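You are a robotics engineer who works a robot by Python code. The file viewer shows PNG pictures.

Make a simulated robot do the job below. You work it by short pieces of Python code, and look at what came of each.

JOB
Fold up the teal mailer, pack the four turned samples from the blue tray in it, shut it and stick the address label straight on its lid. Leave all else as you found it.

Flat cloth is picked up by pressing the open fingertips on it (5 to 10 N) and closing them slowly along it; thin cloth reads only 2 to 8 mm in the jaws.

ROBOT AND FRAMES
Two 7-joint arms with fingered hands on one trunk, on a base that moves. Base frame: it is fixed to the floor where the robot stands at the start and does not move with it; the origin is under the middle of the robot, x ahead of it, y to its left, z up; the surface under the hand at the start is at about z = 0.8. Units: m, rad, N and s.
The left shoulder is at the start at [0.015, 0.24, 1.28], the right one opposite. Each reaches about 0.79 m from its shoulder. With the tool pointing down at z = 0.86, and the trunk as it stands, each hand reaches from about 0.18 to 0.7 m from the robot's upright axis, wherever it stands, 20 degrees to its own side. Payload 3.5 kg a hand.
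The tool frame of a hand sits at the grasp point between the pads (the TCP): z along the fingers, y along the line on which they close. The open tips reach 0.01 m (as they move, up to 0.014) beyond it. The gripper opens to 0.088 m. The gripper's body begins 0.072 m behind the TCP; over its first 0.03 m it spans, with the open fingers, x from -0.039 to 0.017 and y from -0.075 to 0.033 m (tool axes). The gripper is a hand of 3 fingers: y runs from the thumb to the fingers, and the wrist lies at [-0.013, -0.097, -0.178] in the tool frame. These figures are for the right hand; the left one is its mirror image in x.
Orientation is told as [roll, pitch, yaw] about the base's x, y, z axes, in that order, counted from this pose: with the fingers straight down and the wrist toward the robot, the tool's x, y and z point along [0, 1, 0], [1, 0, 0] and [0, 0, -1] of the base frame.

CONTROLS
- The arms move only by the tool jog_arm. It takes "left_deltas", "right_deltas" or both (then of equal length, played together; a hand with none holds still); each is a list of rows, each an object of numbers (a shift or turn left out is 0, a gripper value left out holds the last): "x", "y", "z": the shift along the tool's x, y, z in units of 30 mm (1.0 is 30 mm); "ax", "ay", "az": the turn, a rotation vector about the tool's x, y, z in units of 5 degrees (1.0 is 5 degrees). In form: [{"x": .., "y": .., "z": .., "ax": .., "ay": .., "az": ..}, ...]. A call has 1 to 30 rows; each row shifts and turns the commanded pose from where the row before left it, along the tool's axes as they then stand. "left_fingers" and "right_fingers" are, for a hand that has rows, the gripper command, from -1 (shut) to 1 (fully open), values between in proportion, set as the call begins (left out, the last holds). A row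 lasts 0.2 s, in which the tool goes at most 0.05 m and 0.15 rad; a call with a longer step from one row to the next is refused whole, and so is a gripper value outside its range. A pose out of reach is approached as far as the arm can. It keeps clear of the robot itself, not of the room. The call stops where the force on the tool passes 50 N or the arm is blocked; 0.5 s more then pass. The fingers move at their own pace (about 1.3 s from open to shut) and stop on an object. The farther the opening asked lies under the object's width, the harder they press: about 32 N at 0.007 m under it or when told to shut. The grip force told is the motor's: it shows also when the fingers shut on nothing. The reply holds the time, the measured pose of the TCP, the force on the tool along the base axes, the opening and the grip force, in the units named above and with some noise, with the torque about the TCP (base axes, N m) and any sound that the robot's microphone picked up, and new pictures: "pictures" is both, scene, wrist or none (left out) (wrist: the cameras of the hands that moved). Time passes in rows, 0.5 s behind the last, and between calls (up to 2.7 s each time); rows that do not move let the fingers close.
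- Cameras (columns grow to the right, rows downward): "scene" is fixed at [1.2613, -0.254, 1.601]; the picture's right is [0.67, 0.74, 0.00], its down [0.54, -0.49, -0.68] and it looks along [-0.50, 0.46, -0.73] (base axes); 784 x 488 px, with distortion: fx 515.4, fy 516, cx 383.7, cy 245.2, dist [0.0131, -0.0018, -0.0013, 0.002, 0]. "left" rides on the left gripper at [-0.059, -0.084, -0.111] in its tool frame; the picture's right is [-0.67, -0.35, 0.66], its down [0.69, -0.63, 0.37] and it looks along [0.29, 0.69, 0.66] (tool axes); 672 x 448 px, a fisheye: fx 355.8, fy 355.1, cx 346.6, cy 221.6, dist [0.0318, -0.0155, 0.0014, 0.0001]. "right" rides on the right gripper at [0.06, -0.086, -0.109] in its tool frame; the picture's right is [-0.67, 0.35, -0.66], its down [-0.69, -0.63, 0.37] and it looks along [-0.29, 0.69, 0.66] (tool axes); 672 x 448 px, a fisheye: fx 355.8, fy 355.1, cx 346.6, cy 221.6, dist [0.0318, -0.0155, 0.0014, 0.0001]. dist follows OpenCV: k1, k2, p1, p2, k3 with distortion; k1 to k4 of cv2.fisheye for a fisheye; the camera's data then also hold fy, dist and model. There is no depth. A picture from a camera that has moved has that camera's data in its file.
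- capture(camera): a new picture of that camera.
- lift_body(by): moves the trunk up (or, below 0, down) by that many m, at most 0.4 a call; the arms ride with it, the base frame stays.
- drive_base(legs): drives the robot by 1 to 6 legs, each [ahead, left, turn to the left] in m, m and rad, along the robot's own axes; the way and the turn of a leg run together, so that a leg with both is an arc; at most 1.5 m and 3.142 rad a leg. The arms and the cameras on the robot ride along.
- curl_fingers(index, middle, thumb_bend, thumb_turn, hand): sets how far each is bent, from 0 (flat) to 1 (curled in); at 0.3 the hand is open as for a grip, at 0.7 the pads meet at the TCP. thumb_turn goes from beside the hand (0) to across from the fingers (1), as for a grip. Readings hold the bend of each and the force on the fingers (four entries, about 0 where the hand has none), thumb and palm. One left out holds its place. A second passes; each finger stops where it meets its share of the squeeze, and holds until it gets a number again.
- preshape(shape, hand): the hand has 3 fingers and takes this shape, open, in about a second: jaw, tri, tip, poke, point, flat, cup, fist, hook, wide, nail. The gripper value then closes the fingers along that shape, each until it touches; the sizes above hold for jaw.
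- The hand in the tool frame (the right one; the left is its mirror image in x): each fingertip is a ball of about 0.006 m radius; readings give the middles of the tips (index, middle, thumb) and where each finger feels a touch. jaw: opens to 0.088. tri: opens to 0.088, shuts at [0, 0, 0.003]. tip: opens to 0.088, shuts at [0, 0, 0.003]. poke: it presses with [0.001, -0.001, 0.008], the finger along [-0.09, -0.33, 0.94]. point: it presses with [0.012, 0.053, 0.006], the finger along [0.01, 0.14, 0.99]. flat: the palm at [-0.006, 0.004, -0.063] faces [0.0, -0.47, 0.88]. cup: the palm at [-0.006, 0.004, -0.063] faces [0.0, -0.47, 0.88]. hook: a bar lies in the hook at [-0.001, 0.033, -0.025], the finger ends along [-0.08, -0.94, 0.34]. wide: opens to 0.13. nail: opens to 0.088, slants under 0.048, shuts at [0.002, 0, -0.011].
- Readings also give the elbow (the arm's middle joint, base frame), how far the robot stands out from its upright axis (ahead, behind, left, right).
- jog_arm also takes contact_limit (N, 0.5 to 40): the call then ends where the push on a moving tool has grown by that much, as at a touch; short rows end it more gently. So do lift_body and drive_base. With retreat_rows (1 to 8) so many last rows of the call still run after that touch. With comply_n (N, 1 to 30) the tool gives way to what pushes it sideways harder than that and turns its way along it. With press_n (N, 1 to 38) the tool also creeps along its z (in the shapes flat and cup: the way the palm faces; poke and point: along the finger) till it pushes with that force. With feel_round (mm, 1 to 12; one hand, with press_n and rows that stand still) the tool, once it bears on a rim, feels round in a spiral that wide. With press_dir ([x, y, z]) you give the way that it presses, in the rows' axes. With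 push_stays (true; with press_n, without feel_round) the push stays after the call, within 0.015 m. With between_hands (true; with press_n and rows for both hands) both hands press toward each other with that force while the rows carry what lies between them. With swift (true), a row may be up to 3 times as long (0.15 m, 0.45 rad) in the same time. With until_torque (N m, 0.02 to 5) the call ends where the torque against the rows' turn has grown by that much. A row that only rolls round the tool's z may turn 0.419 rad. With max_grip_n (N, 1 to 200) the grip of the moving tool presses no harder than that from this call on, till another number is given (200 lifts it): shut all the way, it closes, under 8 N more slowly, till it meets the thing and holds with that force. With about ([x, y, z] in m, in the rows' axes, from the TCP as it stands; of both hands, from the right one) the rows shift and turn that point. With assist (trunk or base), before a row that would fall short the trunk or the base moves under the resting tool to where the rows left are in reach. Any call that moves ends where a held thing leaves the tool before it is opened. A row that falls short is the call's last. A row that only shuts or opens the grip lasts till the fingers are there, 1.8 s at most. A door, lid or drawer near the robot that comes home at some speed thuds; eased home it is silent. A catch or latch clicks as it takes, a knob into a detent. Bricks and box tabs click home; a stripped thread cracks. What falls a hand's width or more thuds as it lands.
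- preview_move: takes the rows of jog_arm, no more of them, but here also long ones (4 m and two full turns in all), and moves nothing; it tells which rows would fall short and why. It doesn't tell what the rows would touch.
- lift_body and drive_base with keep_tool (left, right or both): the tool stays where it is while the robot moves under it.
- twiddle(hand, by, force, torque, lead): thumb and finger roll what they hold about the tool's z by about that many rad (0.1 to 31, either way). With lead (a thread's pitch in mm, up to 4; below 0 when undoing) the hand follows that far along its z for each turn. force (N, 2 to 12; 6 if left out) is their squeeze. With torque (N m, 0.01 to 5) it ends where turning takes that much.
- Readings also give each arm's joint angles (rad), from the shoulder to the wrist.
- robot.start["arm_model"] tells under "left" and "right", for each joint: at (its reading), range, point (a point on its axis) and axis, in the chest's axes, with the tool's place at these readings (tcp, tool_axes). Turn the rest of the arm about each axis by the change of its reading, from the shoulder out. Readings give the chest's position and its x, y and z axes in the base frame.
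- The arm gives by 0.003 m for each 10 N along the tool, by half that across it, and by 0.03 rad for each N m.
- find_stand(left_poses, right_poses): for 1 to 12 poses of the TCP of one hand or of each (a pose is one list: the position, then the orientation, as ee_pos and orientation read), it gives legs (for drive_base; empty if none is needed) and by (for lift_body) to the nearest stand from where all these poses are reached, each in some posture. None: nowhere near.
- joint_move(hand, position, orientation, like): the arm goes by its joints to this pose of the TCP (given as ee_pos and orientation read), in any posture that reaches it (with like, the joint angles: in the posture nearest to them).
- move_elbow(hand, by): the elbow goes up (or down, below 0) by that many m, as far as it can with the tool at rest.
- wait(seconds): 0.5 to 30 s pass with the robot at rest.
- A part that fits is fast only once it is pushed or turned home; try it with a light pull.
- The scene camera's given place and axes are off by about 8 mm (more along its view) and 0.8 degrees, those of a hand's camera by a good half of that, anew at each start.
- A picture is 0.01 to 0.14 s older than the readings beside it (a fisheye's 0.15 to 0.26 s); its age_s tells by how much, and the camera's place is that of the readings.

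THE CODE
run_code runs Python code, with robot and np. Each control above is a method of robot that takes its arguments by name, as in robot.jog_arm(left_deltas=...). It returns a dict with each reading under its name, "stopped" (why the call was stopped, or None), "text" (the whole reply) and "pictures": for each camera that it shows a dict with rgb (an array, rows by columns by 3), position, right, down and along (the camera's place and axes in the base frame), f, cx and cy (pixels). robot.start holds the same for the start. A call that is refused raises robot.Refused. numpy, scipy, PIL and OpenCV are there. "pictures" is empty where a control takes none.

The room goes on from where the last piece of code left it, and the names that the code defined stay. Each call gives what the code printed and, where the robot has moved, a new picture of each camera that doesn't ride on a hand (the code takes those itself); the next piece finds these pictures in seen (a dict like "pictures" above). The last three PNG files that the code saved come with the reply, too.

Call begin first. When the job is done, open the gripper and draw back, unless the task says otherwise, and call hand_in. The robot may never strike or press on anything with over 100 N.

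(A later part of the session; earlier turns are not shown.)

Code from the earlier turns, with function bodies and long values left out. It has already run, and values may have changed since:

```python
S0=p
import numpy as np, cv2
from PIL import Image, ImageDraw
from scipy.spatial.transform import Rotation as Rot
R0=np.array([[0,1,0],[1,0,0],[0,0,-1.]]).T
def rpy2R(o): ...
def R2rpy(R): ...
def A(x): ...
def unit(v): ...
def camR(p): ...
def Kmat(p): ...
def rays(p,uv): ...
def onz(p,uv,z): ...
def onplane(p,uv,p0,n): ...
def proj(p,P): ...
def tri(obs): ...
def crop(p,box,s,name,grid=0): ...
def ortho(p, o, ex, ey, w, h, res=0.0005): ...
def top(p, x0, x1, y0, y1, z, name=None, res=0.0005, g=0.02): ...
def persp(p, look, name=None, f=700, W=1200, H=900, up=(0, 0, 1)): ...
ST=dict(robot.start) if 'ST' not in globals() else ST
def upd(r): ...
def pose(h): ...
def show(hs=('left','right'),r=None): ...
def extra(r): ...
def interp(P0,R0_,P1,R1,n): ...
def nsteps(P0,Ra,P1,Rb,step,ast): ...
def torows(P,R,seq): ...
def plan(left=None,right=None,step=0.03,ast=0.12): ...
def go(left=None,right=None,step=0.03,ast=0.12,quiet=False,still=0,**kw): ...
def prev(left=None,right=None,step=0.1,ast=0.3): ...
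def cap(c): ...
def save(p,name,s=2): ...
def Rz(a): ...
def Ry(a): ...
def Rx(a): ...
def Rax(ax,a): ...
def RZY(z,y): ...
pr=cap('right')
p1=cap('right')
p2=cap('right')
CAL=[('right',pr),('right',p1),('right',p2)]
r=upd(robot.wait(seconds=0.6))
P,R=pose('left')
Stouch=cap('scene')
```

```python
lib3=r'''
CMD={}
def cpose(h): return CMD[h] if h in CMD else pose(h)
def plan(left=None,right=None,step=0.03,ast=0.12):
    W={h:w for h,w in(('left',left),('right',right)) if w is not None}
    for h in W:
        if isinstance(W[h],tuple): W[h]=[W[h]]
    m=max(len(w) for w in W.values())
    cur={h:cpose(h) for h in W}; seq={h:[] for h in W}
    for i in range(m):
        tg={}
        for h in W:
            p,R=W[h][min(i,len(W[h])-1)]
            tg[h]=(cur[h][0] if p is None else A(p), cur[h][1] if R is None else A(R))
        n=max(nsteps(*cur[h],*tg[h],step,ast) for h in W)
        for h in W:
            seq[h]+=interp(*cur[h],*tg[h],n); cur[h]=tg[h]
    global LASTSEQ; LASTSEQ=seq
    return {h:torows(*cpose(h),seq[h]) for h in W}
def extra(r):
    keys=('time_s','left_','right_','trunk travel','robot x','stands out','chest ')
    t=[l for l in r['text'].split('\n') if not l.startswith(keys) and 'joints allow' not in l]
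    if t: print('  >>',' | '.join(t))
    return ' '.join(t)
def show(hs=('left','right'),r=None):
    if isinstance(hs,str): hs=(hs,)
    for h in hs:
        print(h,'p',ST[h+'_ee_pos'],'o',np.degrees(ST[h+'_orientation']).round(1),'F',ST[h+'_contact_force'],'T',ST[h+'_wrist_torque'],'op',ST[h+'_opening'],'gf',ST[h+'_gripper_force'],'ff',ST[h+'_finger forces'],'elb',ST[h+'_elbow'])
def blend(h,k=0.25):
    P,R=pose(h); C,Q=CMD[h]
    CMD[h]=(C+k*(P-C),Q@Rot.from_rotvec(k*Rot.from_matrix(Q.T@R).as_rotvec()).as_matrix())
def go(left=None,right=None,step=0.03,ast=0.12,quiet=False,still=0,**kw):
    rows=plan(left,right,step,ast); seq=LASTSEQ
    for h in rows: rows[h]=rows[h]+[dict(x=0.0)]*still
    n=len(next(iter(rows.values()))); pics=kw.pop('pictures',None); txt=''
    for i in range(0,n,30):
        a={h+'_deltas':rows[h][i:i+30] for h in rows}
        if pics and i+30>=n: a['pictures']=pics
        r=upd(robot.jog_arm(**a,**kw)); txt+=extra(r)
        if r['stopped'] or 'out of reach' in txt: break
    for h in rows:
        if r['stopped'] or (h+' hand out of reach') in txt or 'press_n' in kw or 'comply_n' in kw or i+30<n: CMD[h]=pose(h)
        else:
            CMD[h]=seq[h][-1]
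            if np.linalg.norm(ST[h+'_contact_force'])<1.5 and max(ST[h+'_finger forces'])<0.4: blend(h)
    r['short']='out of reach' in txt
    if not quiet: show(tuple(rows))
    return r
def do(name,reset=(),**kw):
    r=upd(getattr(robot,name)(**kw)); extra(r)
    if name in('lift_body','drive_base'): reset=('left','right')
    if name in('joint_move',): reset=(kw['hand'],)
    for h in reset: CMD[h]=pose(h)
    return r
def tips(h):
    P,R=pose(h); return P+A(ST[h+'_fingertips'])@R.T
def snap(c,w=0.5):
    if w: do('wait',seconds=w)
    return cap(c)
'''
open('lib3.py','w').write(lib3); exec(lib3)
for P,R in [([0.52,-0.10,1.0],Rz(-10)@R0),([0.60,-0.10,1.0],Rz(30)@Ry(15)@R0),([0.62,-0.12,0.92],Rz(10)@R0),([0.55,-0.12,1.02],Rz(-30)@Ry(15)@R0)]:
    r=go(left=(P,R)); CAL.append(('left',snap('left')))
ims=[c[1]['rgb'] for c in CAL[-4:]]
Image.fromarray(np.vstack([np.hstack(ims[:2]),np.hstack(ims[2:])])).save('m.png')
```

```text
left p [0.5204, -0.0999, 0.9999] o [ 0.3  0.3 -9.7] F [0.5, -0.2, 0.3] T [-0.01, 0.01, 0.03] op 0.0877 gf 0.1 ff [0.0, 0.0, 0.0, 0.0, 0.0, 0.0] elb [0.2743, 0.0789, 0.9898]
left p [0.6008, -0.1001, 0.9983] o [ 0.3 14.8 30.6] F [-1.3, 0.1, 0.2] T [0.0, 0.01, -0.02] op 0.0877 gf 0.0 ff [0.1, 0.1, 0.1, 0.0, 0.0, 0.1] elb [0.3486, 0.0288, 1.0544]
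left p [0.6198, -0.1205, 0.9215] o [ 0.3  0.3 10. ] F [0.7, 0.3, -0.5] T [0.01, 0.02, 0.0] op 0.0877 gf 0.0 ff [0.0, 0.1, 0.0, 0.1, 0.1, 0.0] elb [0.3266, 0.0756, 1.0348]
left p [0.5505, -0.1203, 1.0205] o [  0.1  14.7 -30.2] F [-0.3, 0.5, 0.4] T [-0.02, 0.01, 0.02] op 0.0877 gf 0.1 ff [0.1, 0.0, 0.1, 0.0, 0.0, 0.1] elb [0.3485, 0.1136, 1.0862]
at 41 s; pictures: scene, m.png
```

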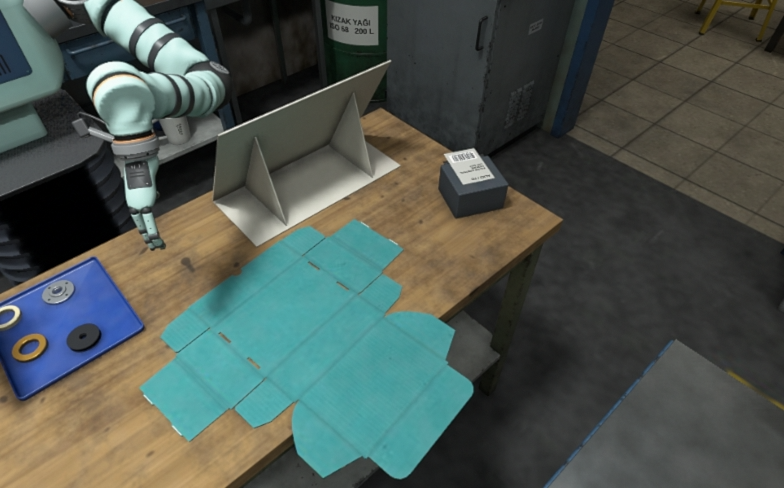

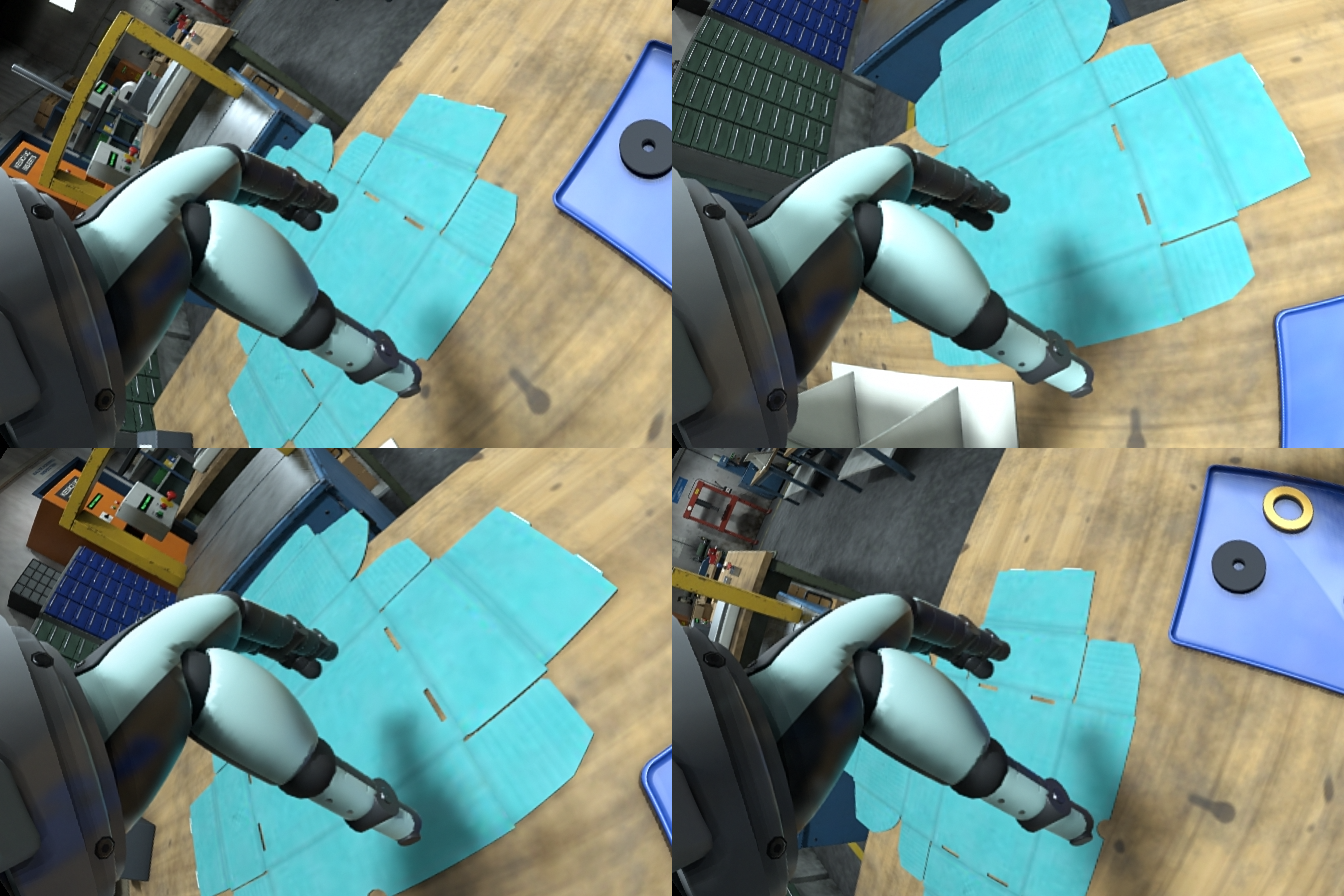

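```python
go(left=([0.42,-0.05,1.02],R0))
for P,R in [([0.55,-0.30,1.02],Rz(10)@R0),([0.62,-0.24,1.03],Rz(35)@Ry(15)@R0),([0.66,-0.24,0.92],Rz(10)@R0),([0.68,-0.2,1.04],Rz(0)@Ry(10)@R0)]:
    r=go(right=(P,R)); CAL.append(('right',snap('right')))
ims=[c[1]['rgb'] for c in CAL[-4:]]
Image.fromarray(np.vstack([np.hstack(ims[:2]),np.hstack(ims[2:])])).save('m.png')
```

```text
left p [0.4199, -0.0502, 1.019] o [0.  0.  0.3] F [-0.6, -0.2, -0.6] T [0.0, -0.01, 0.03] op 0.0877 gf 0.0 ff [0.0, 0.0, 0.1, 0.0, 0.0, 0.0] elb [0.2513, 0.1817, 1.0262]
right p [0.5513, -0.2996, 1.0184] o [-0.1 -0.3 10.1] F [-0.2, -0.3, -0.1] T [0.02, -0.01, -0.01] op 0.0877 gf 0.0 ff [0.0, 0.1, 0.0, 0.0, 0.1, 0.0] elb [0.3389, -0.5523, 1.0609]
right p [0.6189, -0.2406, 1.0311] o [ 0.1 14.9 34.7] F [0.4, -0.2, 0.3] T [-0.04, 0.0, -0.03] op 0.0877 gf 0.0 ff [0.0, 0.1, 0.0, 0.0, 0.0, 0.0] elb [0.3842, -0.4632, 1.1329]
right p [0.66, -0.2389, 0.92] o [ 0.3  0.1 10.5] F [-0.5, -0.8, -0.4] T [0.05, -0.02, -0.01] op 0.0876 gf 0.1 ff [0.0, 0.1, 0.0, 0.1, 0.1, 0.0] elb [0.3568, -0.4671, 1.0689]
right p [0.6794, -0.1985, 1.0408] o [ 0.1 10.   0. ] F [0.8, 0.4, 0.5] T [-0.01, -0.02, 0.0] op 0.0876 gf 0.1 ff [0.0, 0.0, 0.0, 0.0, 0.0, 0.0] elb [0.3871, -0.381, 1.174]
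at 51 s; pictures: scene, m.png
```

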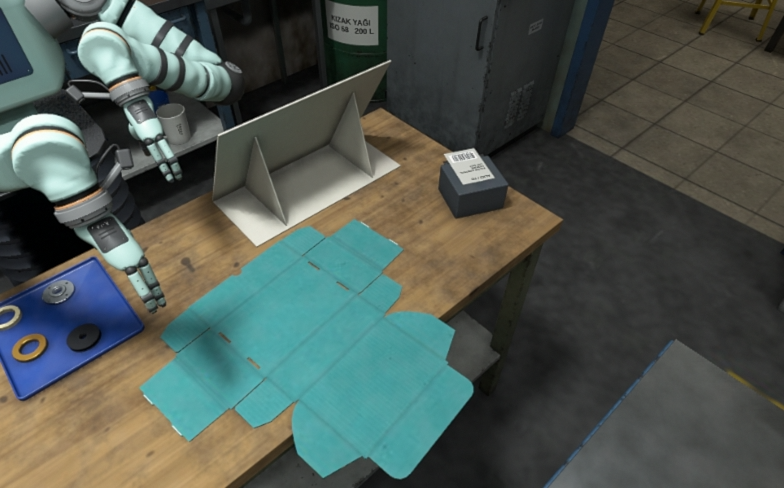

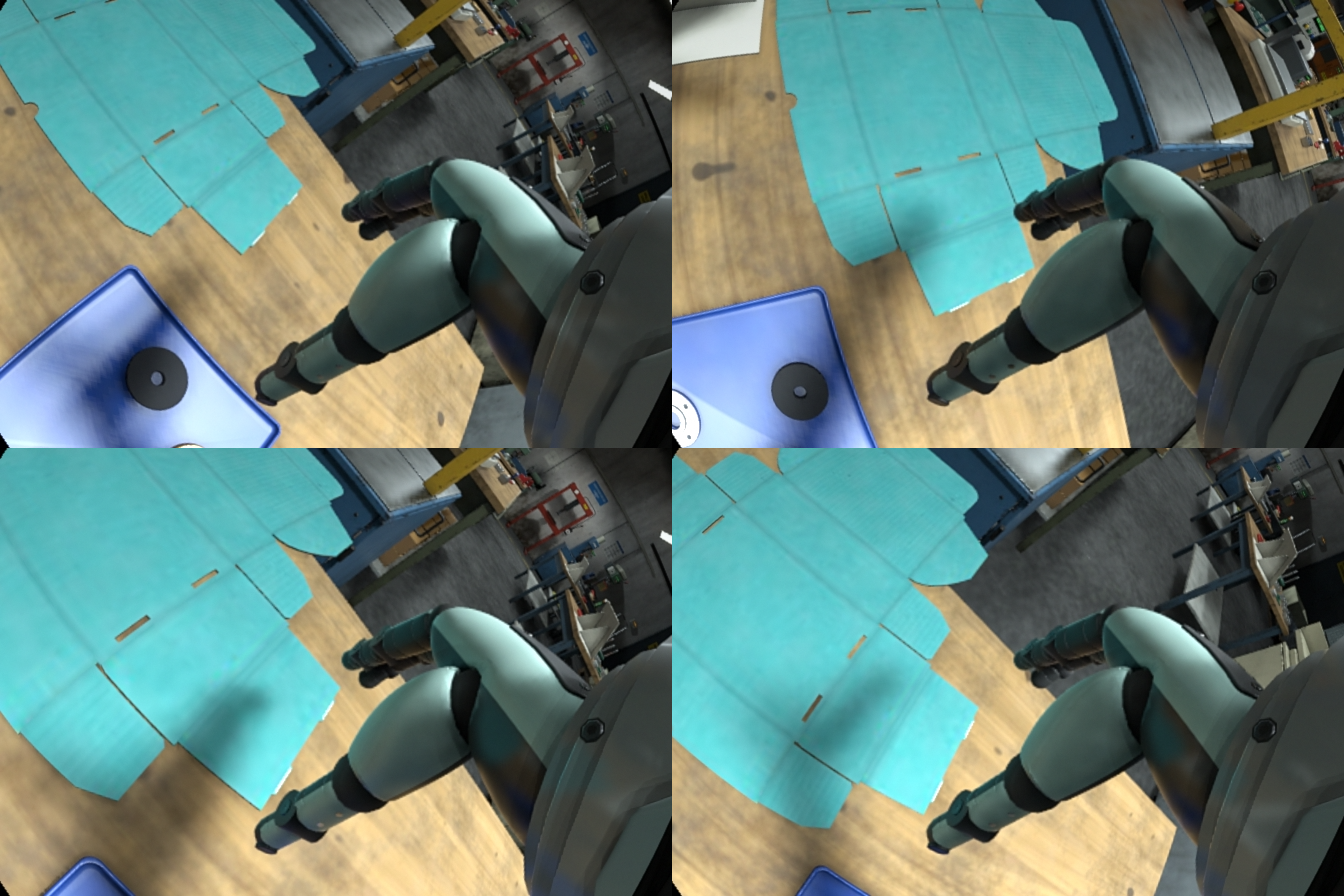

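```python
from scipy.optimize import least_squares
X0,X1,Y0,Y1,RES=0.28,0.92,-0.72,0.58,0.001
def handmask(c):
    m=np.ones((448,672),np.uint8)
    poly=np.array([[335,200],[440,150],[520,165],[600,195],[672,180],[672,448],[505,448],[505,380],[465,320],[390,370],[270,415],[245,385],[280,335],[340,295],[355,245]])
    if c=='left': poly=np.c_[672-poly[:,0],poly[:,1]-5]
    cv2.fillPoly(m,[poly.astype(np.int32)],0); return cv2.erode(m,np.ones((9,9),np.uint8),borderValue=0)
gx,gy=np.meshgrid(np.arange(int((Y1-Y0)/RES)),np.arange(int((X1-X0)/RES)))
PX=X1-gy*RES; PY=Y1-gx*RES
tabm=(PX>0.31)&(PX<0.88)&~((PX<0.58)&(PY<-0.2)&(PY>-0.45))&~((PX<0.56)&(PY>0.02))&~((PY>0.38))
def prep(c,p):
    uv=proj(p,np.c_[PX.ravel(),PY.ravel(),np.full(PX.size,0.8008)]).reshape(*PX.shape,2).astype(np.float32)
    im=cv2.remap(p['rgb'],uv[...,0],uv[...,1],cv2.INTER_LINEAR).astype(np.float32)
    m0=handmask(c) if c!='scene' else np.ones((488,784),np.uint8)
    m=cv2.remap(m0,uv[...,0],uv[...,1],cv2.INTER_NEAREST)>0
    sc=np.abs(np.gradient(uv[...,0],axis=0)*np.gradient(uv[...,1],axis=1)-np.gradient(uv[...,0],axis=1)*np.gradient(uv[...,1],axis=0))
    g=np.log(im[...,0]+20)
    g=cv2.GaussianBlur(g,(0,0),1.5)-cv2.GaussianBlur(g,(0,0),8)
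    return g,(m&tabm&(sc>0.12))
IM=[('scene',S0)]+CAL
def match(IM,sr):
    PP=[prep(c,p) for c,p in IM]; M=[]; h=22
    for i in range(len(IM)):
        gi,mi=PP[i]; ei=cv2.erode(mi.astype(np.uint8),np.ones((2*h+1,2*h+1),np.uint8),borderValue=0)
        for j in range(i+1,len(IM)):
            gj,mj=PP[j]; ej=cv2.erode(mj.astype(np.uint8),np.ones((2*h+9,2*h+9),np.uint8),borderValue=0)
            for v in range(h+sr,gi.shape[0]-h-sr,25):
                for u in range(h+sr,gi.shape[1]-h-sr,25):
                    if not(ei[v,u] and ej[v,u]): continue
                    T=gi[v-h:v+h+1,u-h:u+h+1]
                    dy,dx=np.gradient(T); ev=np.linalg.eigvalsh([[np.sum(dx*dx),np.sum(dx*dy)],[np.sum(dx*dy),np.sum(dy*dy)]])
                    if ev[0]<0.2*ev[1] or ev[0]<0.02: continue
                    C=cv2.matchTemplate(gj[v-h-sr:v+h+sr+1,u-h-sr:u+h+sr+1],T,cv2.TM_CCOEFF_NORMED)
                    b,a=np.unravel_index(C.argmax(),C.shape)
                    if C[b,a]<0.8 or min(a,b)==0 or max(a,b)==2*sr: continue
                    da=0.5*(C[b,a-1]-C[b,a+1])/(C[b,a-1]-2*C[b,a]+C[b,a+1]); db=0.5*(C[b-1,a]-C[b+1,a])/(C[b-1,a]-2*C[b,a]+C[b+1,a])
                    Pi=[X1-v*RES,Y1-u*RES,0.8008]; Pj=[X1-(v+b+db-sr)*RES,Y1-(u+a+da-sr)*RES,0.8008]
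                    M.append((i,j,*proj(IM[i][1],Pi),*proj(IM[j][1],Pj)))
    return A(M)
M=match(IM,25); print(len(M))
def corr(p,x):
    Rc=camR(p); q=dict(p); Rn=Rot.from_rotvec(x[:3]).as_matrix().T@Rc
    q['position']=p['position']+x[3:6]@Rc; q['right'],q['down'],q['along']=Rn; return q
ci={'scene':0,'left':1,'right':2}
def solve(M,x0=None):
    n=len(IM); I=M[:,0].astype(int); J=M[:,1].astype(int)
    D1=np.zeros((len(M),3)); D2=D1.copy()
    for k,(c,p) in enumerate(IM):
        if (I==k).any(): D1[I==k]=rays(p,M[I==k,2:4])@camR(p).T
        if (J==k).any(): D2[J==k]=rays(p,M[J==k,4:6])@camR(p).T
    def f(x):
        Q=[corr(p,x[6*ci[c]:6*ci[c]+6]+(x[18+6*k:24+6*k] if k else 0)) for k,(c,p) in enumerate(IM)]
        Rs=A([camR(q) for q in Q]); Os=A([q['position'] for q in Q])
        def hit(D,K):
            d=np.einsum('ni,nij->nj',D,Rs[K]); return (Os[K]+d*((0.8008-Os[K][:,2])/d[:,2])[:,None])[:,:2]
        e=(hit(D1,I)-hit(D2,J))/0.001
        en=np.linalg.norm(e,axis=1); w=1/np.sqrt(1+(en/1.5)**2)
        pri=np.r_[x[:3]/0.014,x[3:6]/0.01,x[6:9]/0.008,x[9:12]/0.005,x[12:15]/0.008,x[15:18]/0.005,(x[18:].reshape(-1,6)/[.003,.003,.003,.0006,.0006,.0006]).ravel()]
        f.en=en
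        return np.r_[(e*w[:,None]).ravel()*0.3,pri]
    s=least_squares(f,np.zeros(18+6*n) if x0 is None else x0,x_scale=0.003); f(s.x)
    print('median err mm',np.median(f.en),np.mean(f.en<2)); return s.x
x=solve(M); print(x[:18].reshape(3,6)); print(x[18:].reshape(-1,6))
```

```text
2742
median err mm 0.6055468027953261 0.9277899343544858
[[ 0.0066 -0.0038  0.0119  0.0021 -0.0045 -0.0021]
 [-0.0045  0.0012 -0.0012  0.0017  0.004  -0.0039]
 [-0.0034 -0.0012 -0.0014  0.0083 -0.0011 -0.005 ]]
[[ 0.      0.     -0.      0.     -0.      0.    ]
 [ 0.0012  0.0032 -0.0002  0.0004  0.0001 -0.    ]
 [ 0.0012  0.0021  0.0005  0.0004 -0.0002  0.    ]
 [ 0.0019  0.0009  0.0004  0.0003 -0.0003 -0.0001]
 [-0.0017  0.0015 -0.0008  0.0003 -0.0001  0.    ]
 [ 0.0003 -0.0007 -0.0004 -0.0003  0.0002 -0.0003]
 [-0.0009 -0.0006  0.0014 -0.0002  0.      0.0002]
 [ 0.0001  0.0017  0.0004  0.0003 -0.0002  0.0001]
 [ 0.0016 -0.0017 -0.0008 -0.0001  0.0001 -0.    ]
 [-0.0006 -0.0002 -0.0006 -0.0001  0.0001  0.0002]
 [-0.0013 -0.0041  0.0015 -0.0004  0.0002 -0.0003]
 [-0.002  -0.0015 -0.0018 -0.0003  0.0002  0.0003]
 [-0.0009 -0.0006  0.0001 -0.0002 -0.0001 -0.0002]]
at 51 s; pictures: none, as the robot has not moved
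```

```python
XC={c:x[6*i:6*i+6].copy() for c,i in ci.items()}
IMC=[(c,corr(p,XC[c]+(x[18+6*k:24+6*k] if k else 0))) for k,(c,p) in enumerate(IM)]
lib4=r'''
def corr(p,x):
    Rc=camR(p); q=dict(p); Rn=Rot.from_rotvec(x[:3]).as_matrix().T@Rc
    q['position']=p['position']+x[3:6]@Rc; q['right'],q['down'],q['along']=Rn; return q
def cap(c): return corr(robot.capture(camera=c)['pictures'][c],XC[c])
def mark(p,P,col=(255,0,0),rad=0.006,im=None):
    q=dict(p); im=p['rgb'].copy()
    for X in A(P).reshape(-1,3):
        uv=proj(p,X); rr=rad*p['f']/np.linalg.norm(X-p['position'])
        cv2.circle(im,(int(uv[0]*16),int(uv[1]*16)),int(rr*16),col,1,cv2.LINE_AA,4)
    q['rgb']=im; return q
'''
open('lib4.py','w').write(lib4+'\nXC='+repr({k:list(map(float,v)) for k,v in XC.items()})+'\nXC={k:A(v) for k,v in XC.items()}\n'); exec(lib4)
pl=cap('left'); pr=cap('right'); ps=cap('scene')
a=crop(mark(pl,tips('left')),(250,150,470,420),3,None); b=crop(mark(pr,tips('right')),(220,150,440,420),3,None)
Image.fromarray(np.hstack([np.array(a),np.array(b)])).save('m.png')
crop(mark(ps,np.r_[tips('left'),tips('right')]),(90,130,240,330),5,'s.png')
SC0=IMC[0][1]
top(SC0,0.52,1.10,-0.32,0.30,0.802,'top.png',res=0.0005,g=0.02)
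```

```text
at 51 s; pictures: m.png, s.png, top.png
```

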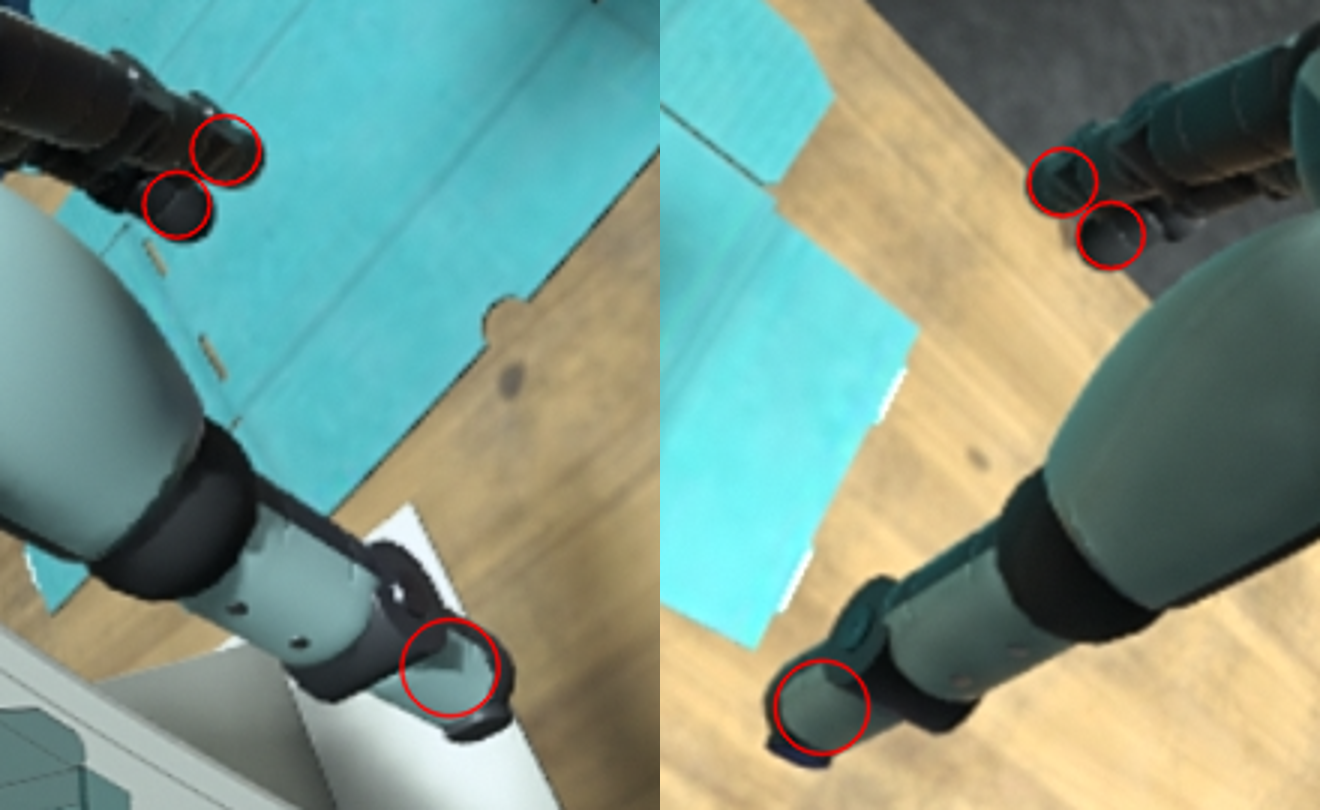

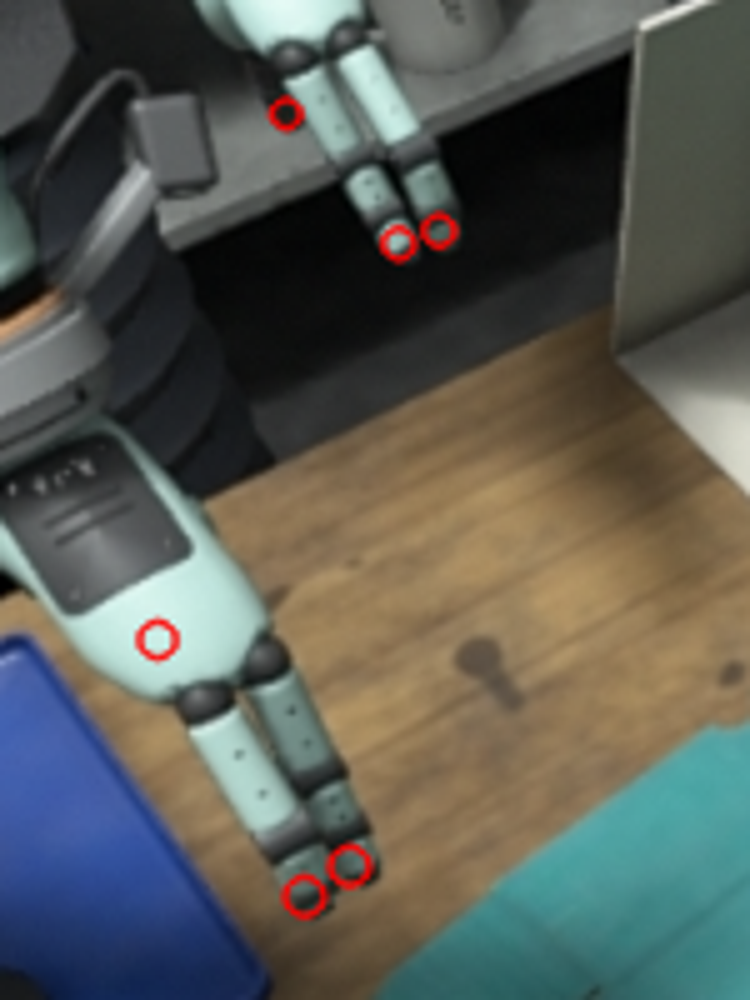

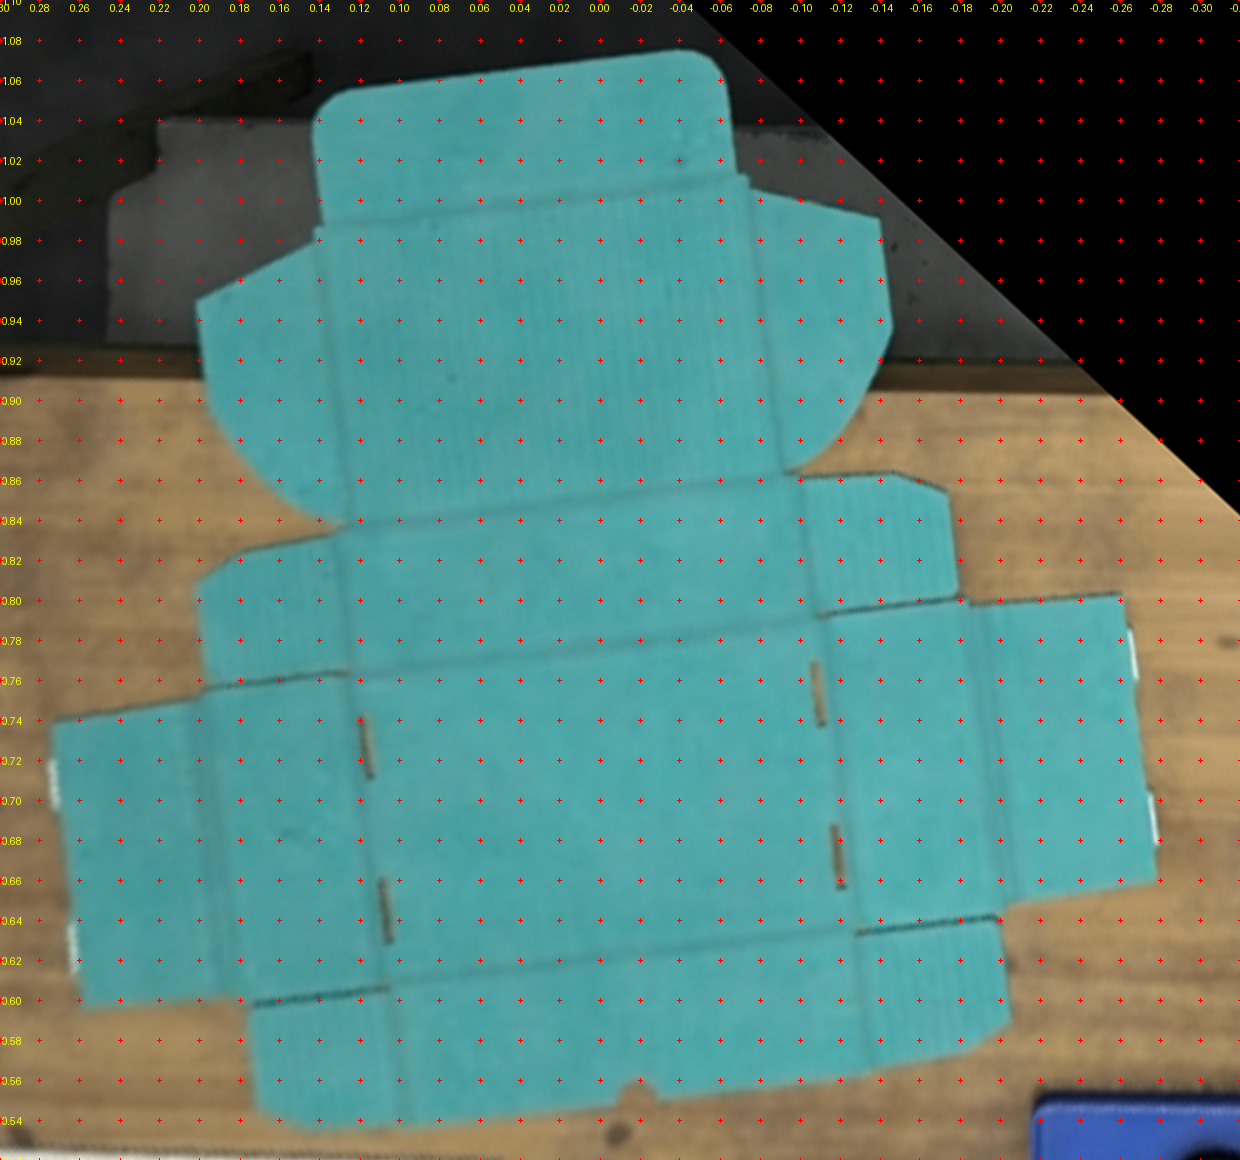

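```python
BO=A([0.6993,-0.001,0.8]); BYAW=6.7
def B(x,y,z=0): return BO+Rz(BYAW)@A([x,y,z])
def Binv(P): return (A(P)-BO)@Rz(BYAW)
def topB(p,x0,x1,y0,y1,z,name=None,res=0.0003,g=0.01):
    Rb=Rz(BYAW)
    im=Image.fromarray(ortho(p,B(x1,y1,z),-Rb[:,1],-Rb[:,0],y1-y0,x1-x0,res)); d=ImageDraw.Draw(im)
    xs=np.arange(np.ceil(x0/g),np.floor(x1/g)+1)*g; ys=np.arange(np.ceil(y0/g),np.floor(y1/g)+1)*g
    for x in xs:
        v=(x1-x)/res; d.text((2,v-5),'%.0f'%(x*1000),fill=(255,255,0))
        for y in ys:
            u=(y1-y)/res; d.line([(u-1,v),(u+1,v)],fill=(255,0,0)); d.line([(u,v-1),(u,v+1)],fill=(255,0,0))
    for y in ys: d.text(((y1-y)/res-10,2),'%.0f'%(y*1000),fill=(255,255,0))
    if name: im.save(name)
    return im
topB(IMC[-2][1],-0.16,0.17,-0.29,-0.02,0.002,'a.png',res=0.00025)
topB(IMC[-1][1],0.06,0.39,-0.2,0.2,0.002,'b.png',res=0.0003)
topB(SC0,-0.17,0.39,-0.29,0.29,0.002,'c.png',res=0.00045,g=0.02)
```

```text
at 51 s; pictures: a.png, b.png, c.png
```

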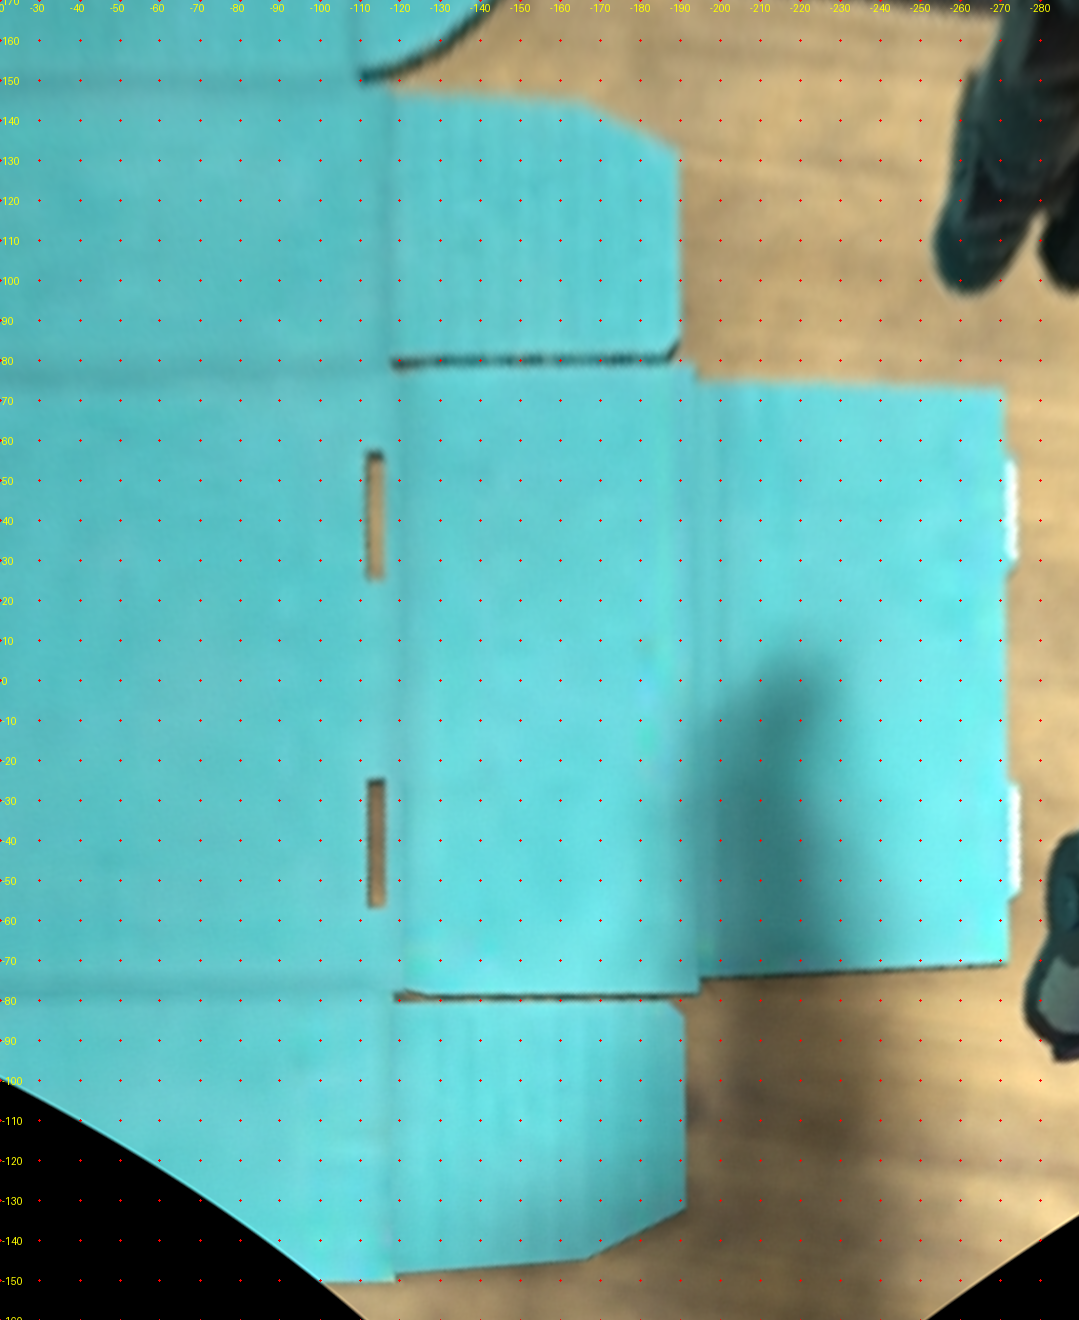

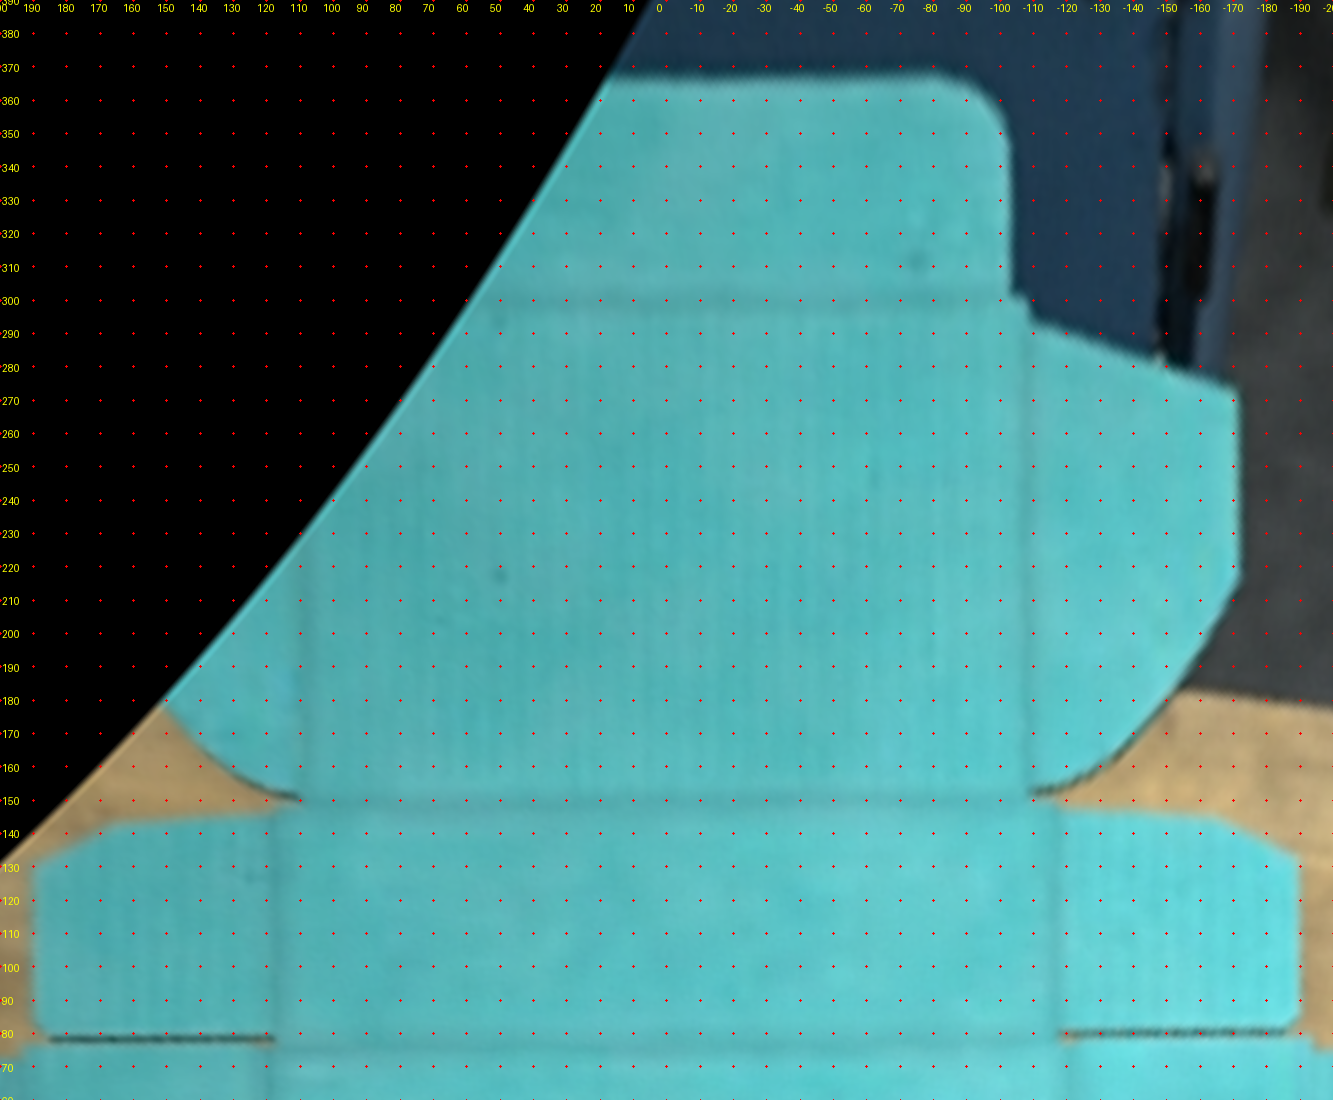

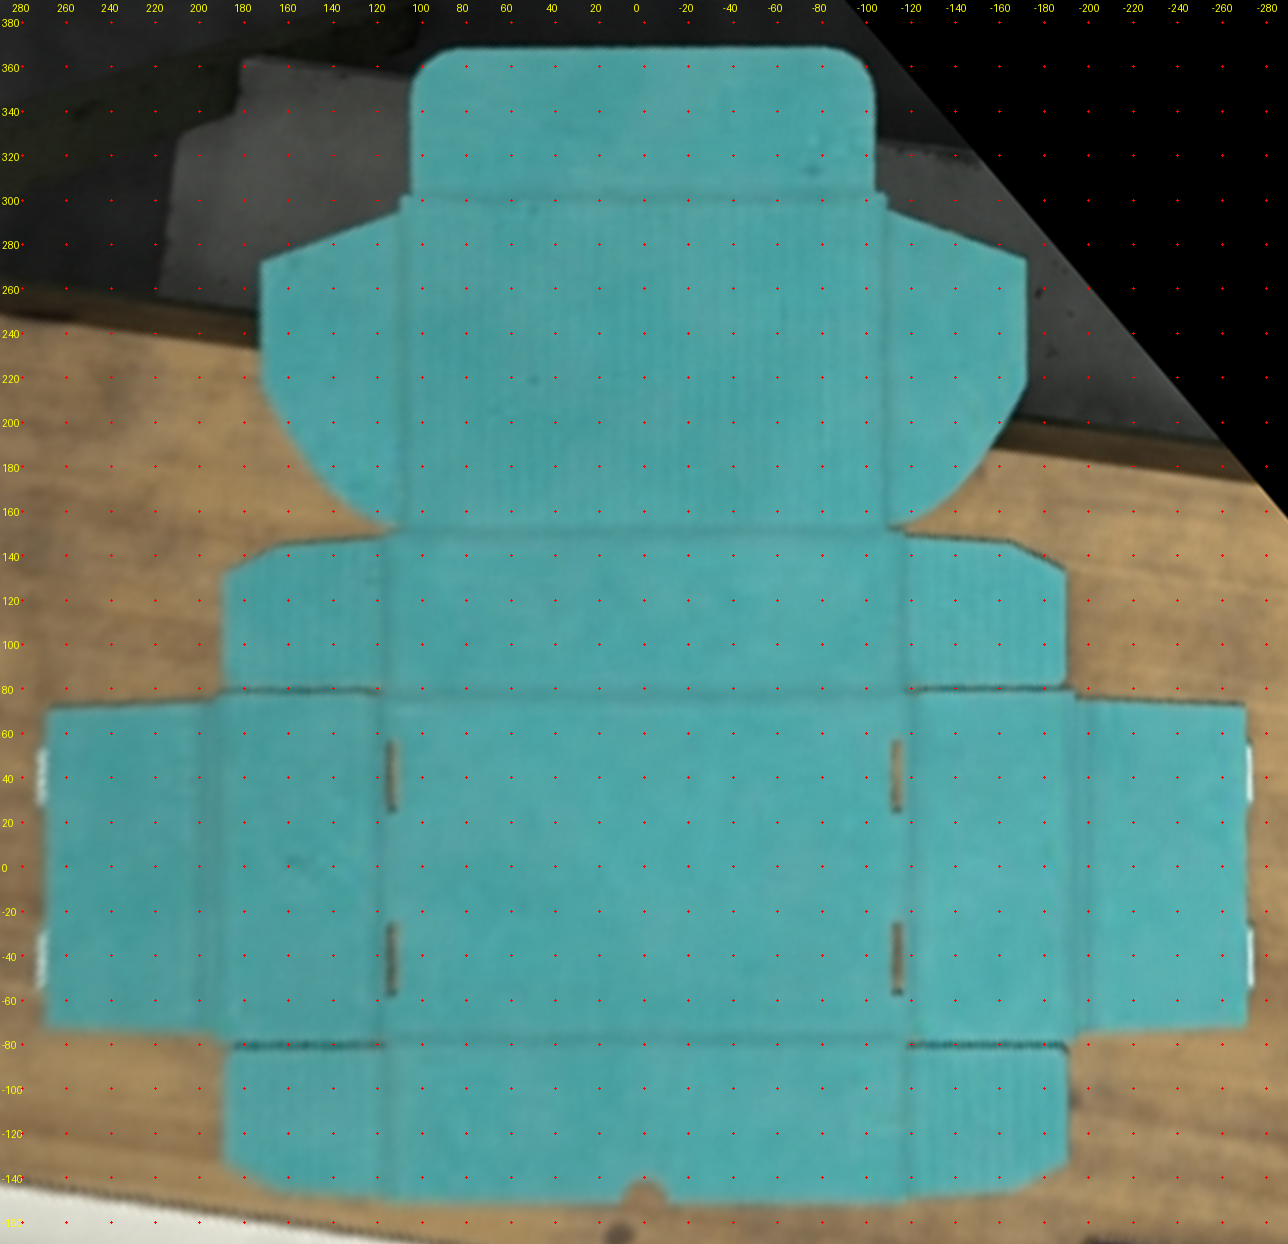

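```python
go(right=([0.55,-0.32,1.0],R0))
Rh=Rx(25)@R0
go(left=([0.47,-0.04,1.04],Rz(-55)@Ry(-15)@R0), right=([0.50,-0.24,0.93],Rh))
HP={}
for s in ('jaw','nail','point','poke','flat','hook'):
    do('preshape',shape=s,hand='right'); p=snap('left'); HP[s]=(p,pose('right'),A(ST['right_fingertips']))
    print(s,ST['right_fingertips'],ST['right_bend'],ST['right_opening'])
ims=[HP[s][0]['rgb'] for s in HP]
Image.fromarray(np.vstack([np.hstack(ims[:2]),np.hstack(ims[2:4]),np.hstack(ims[4:])])).save('m.png')
```

```text
right p [0.5483, -0.3211, 1.0008] o [ 0.1 -0.1 -0.1] F [0.0, 0.5, 0.6] T [-0.01, 0.01, 0.03] op 0.0876 gf 0.0 ff [0.1, 0.0, 0.1, 0.1, 0.0, 0.0] elb [0.3207, -0.5497, 1.0398]
left p [0.4702, -0.0391, 1.0398] o [ -0.1 -14.9 -54.9] F [1.0, -0.5, 0.8] T [-0.02, 0.01, 0.0] op 0.0877 gf 0.0 ff [0.0, 0.0, 0.1, 0.0, 0.0, 0.0] elb [0.2161, 0.152, 0.9819]
right p [0.502, -0.24, 0.9292] o [24.8 -0.2 -0.2] F [-1.4, 0.2, -0.5] T [-0.03, -0.01, -0.03] op 0.0876 gf 0.1 ff [0.1, 0.1, 0.1, 0.0, 0.0, 0.0] elb [0.2488, -0.5453, 0.9771]
jaw [[0.0049, 0.0495, 0.0024], [-0.0089, 0.05, 0.0033], [-0.0005, -0.0503, 0.0013]] [0.3, 0.3, 0.3, 0.97] 0.0876
nail [[-0.0001, 0.0481, 0.0017], [-0.0077, -0.0033, -0.0387], [-0.0005, -0.0503, 0.0013]] [0.31, 0.93, 0.3, 0.97] 0.086
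point [[0.0108, 0.0486, 0.0021], [-0.0086, -0.0062, -0.0477], [0.0153, 0.0267, -0.0222]] [0.29, 1.0, 1.0, 0.87] 0.0003
poke [[0.0, 0.0135, 0.0055], [-0.0078, -0.0028, -0.0397], [0.0277, 0.034, -0.0254]] [0.58, 0.93, 0.0, 0.06] 0.0003
flat [[0.0084, 0.078, -0.0175], [-0.0094, 0.0886, -0.0156], [0.0347, 0.0471, -0.0389]] [0.02, 0.0, 0.7, 0.07] 0.0003
hook [[0.0074, 0.0275, -0.0128], [-0.0081, 0.0308, -0.0082], [0.0411, 0.0411, -0.0348]] [0.59, 0.52, 0.74, 0.14] 0.0402
at 66 s; pictures: scene, m.png
```

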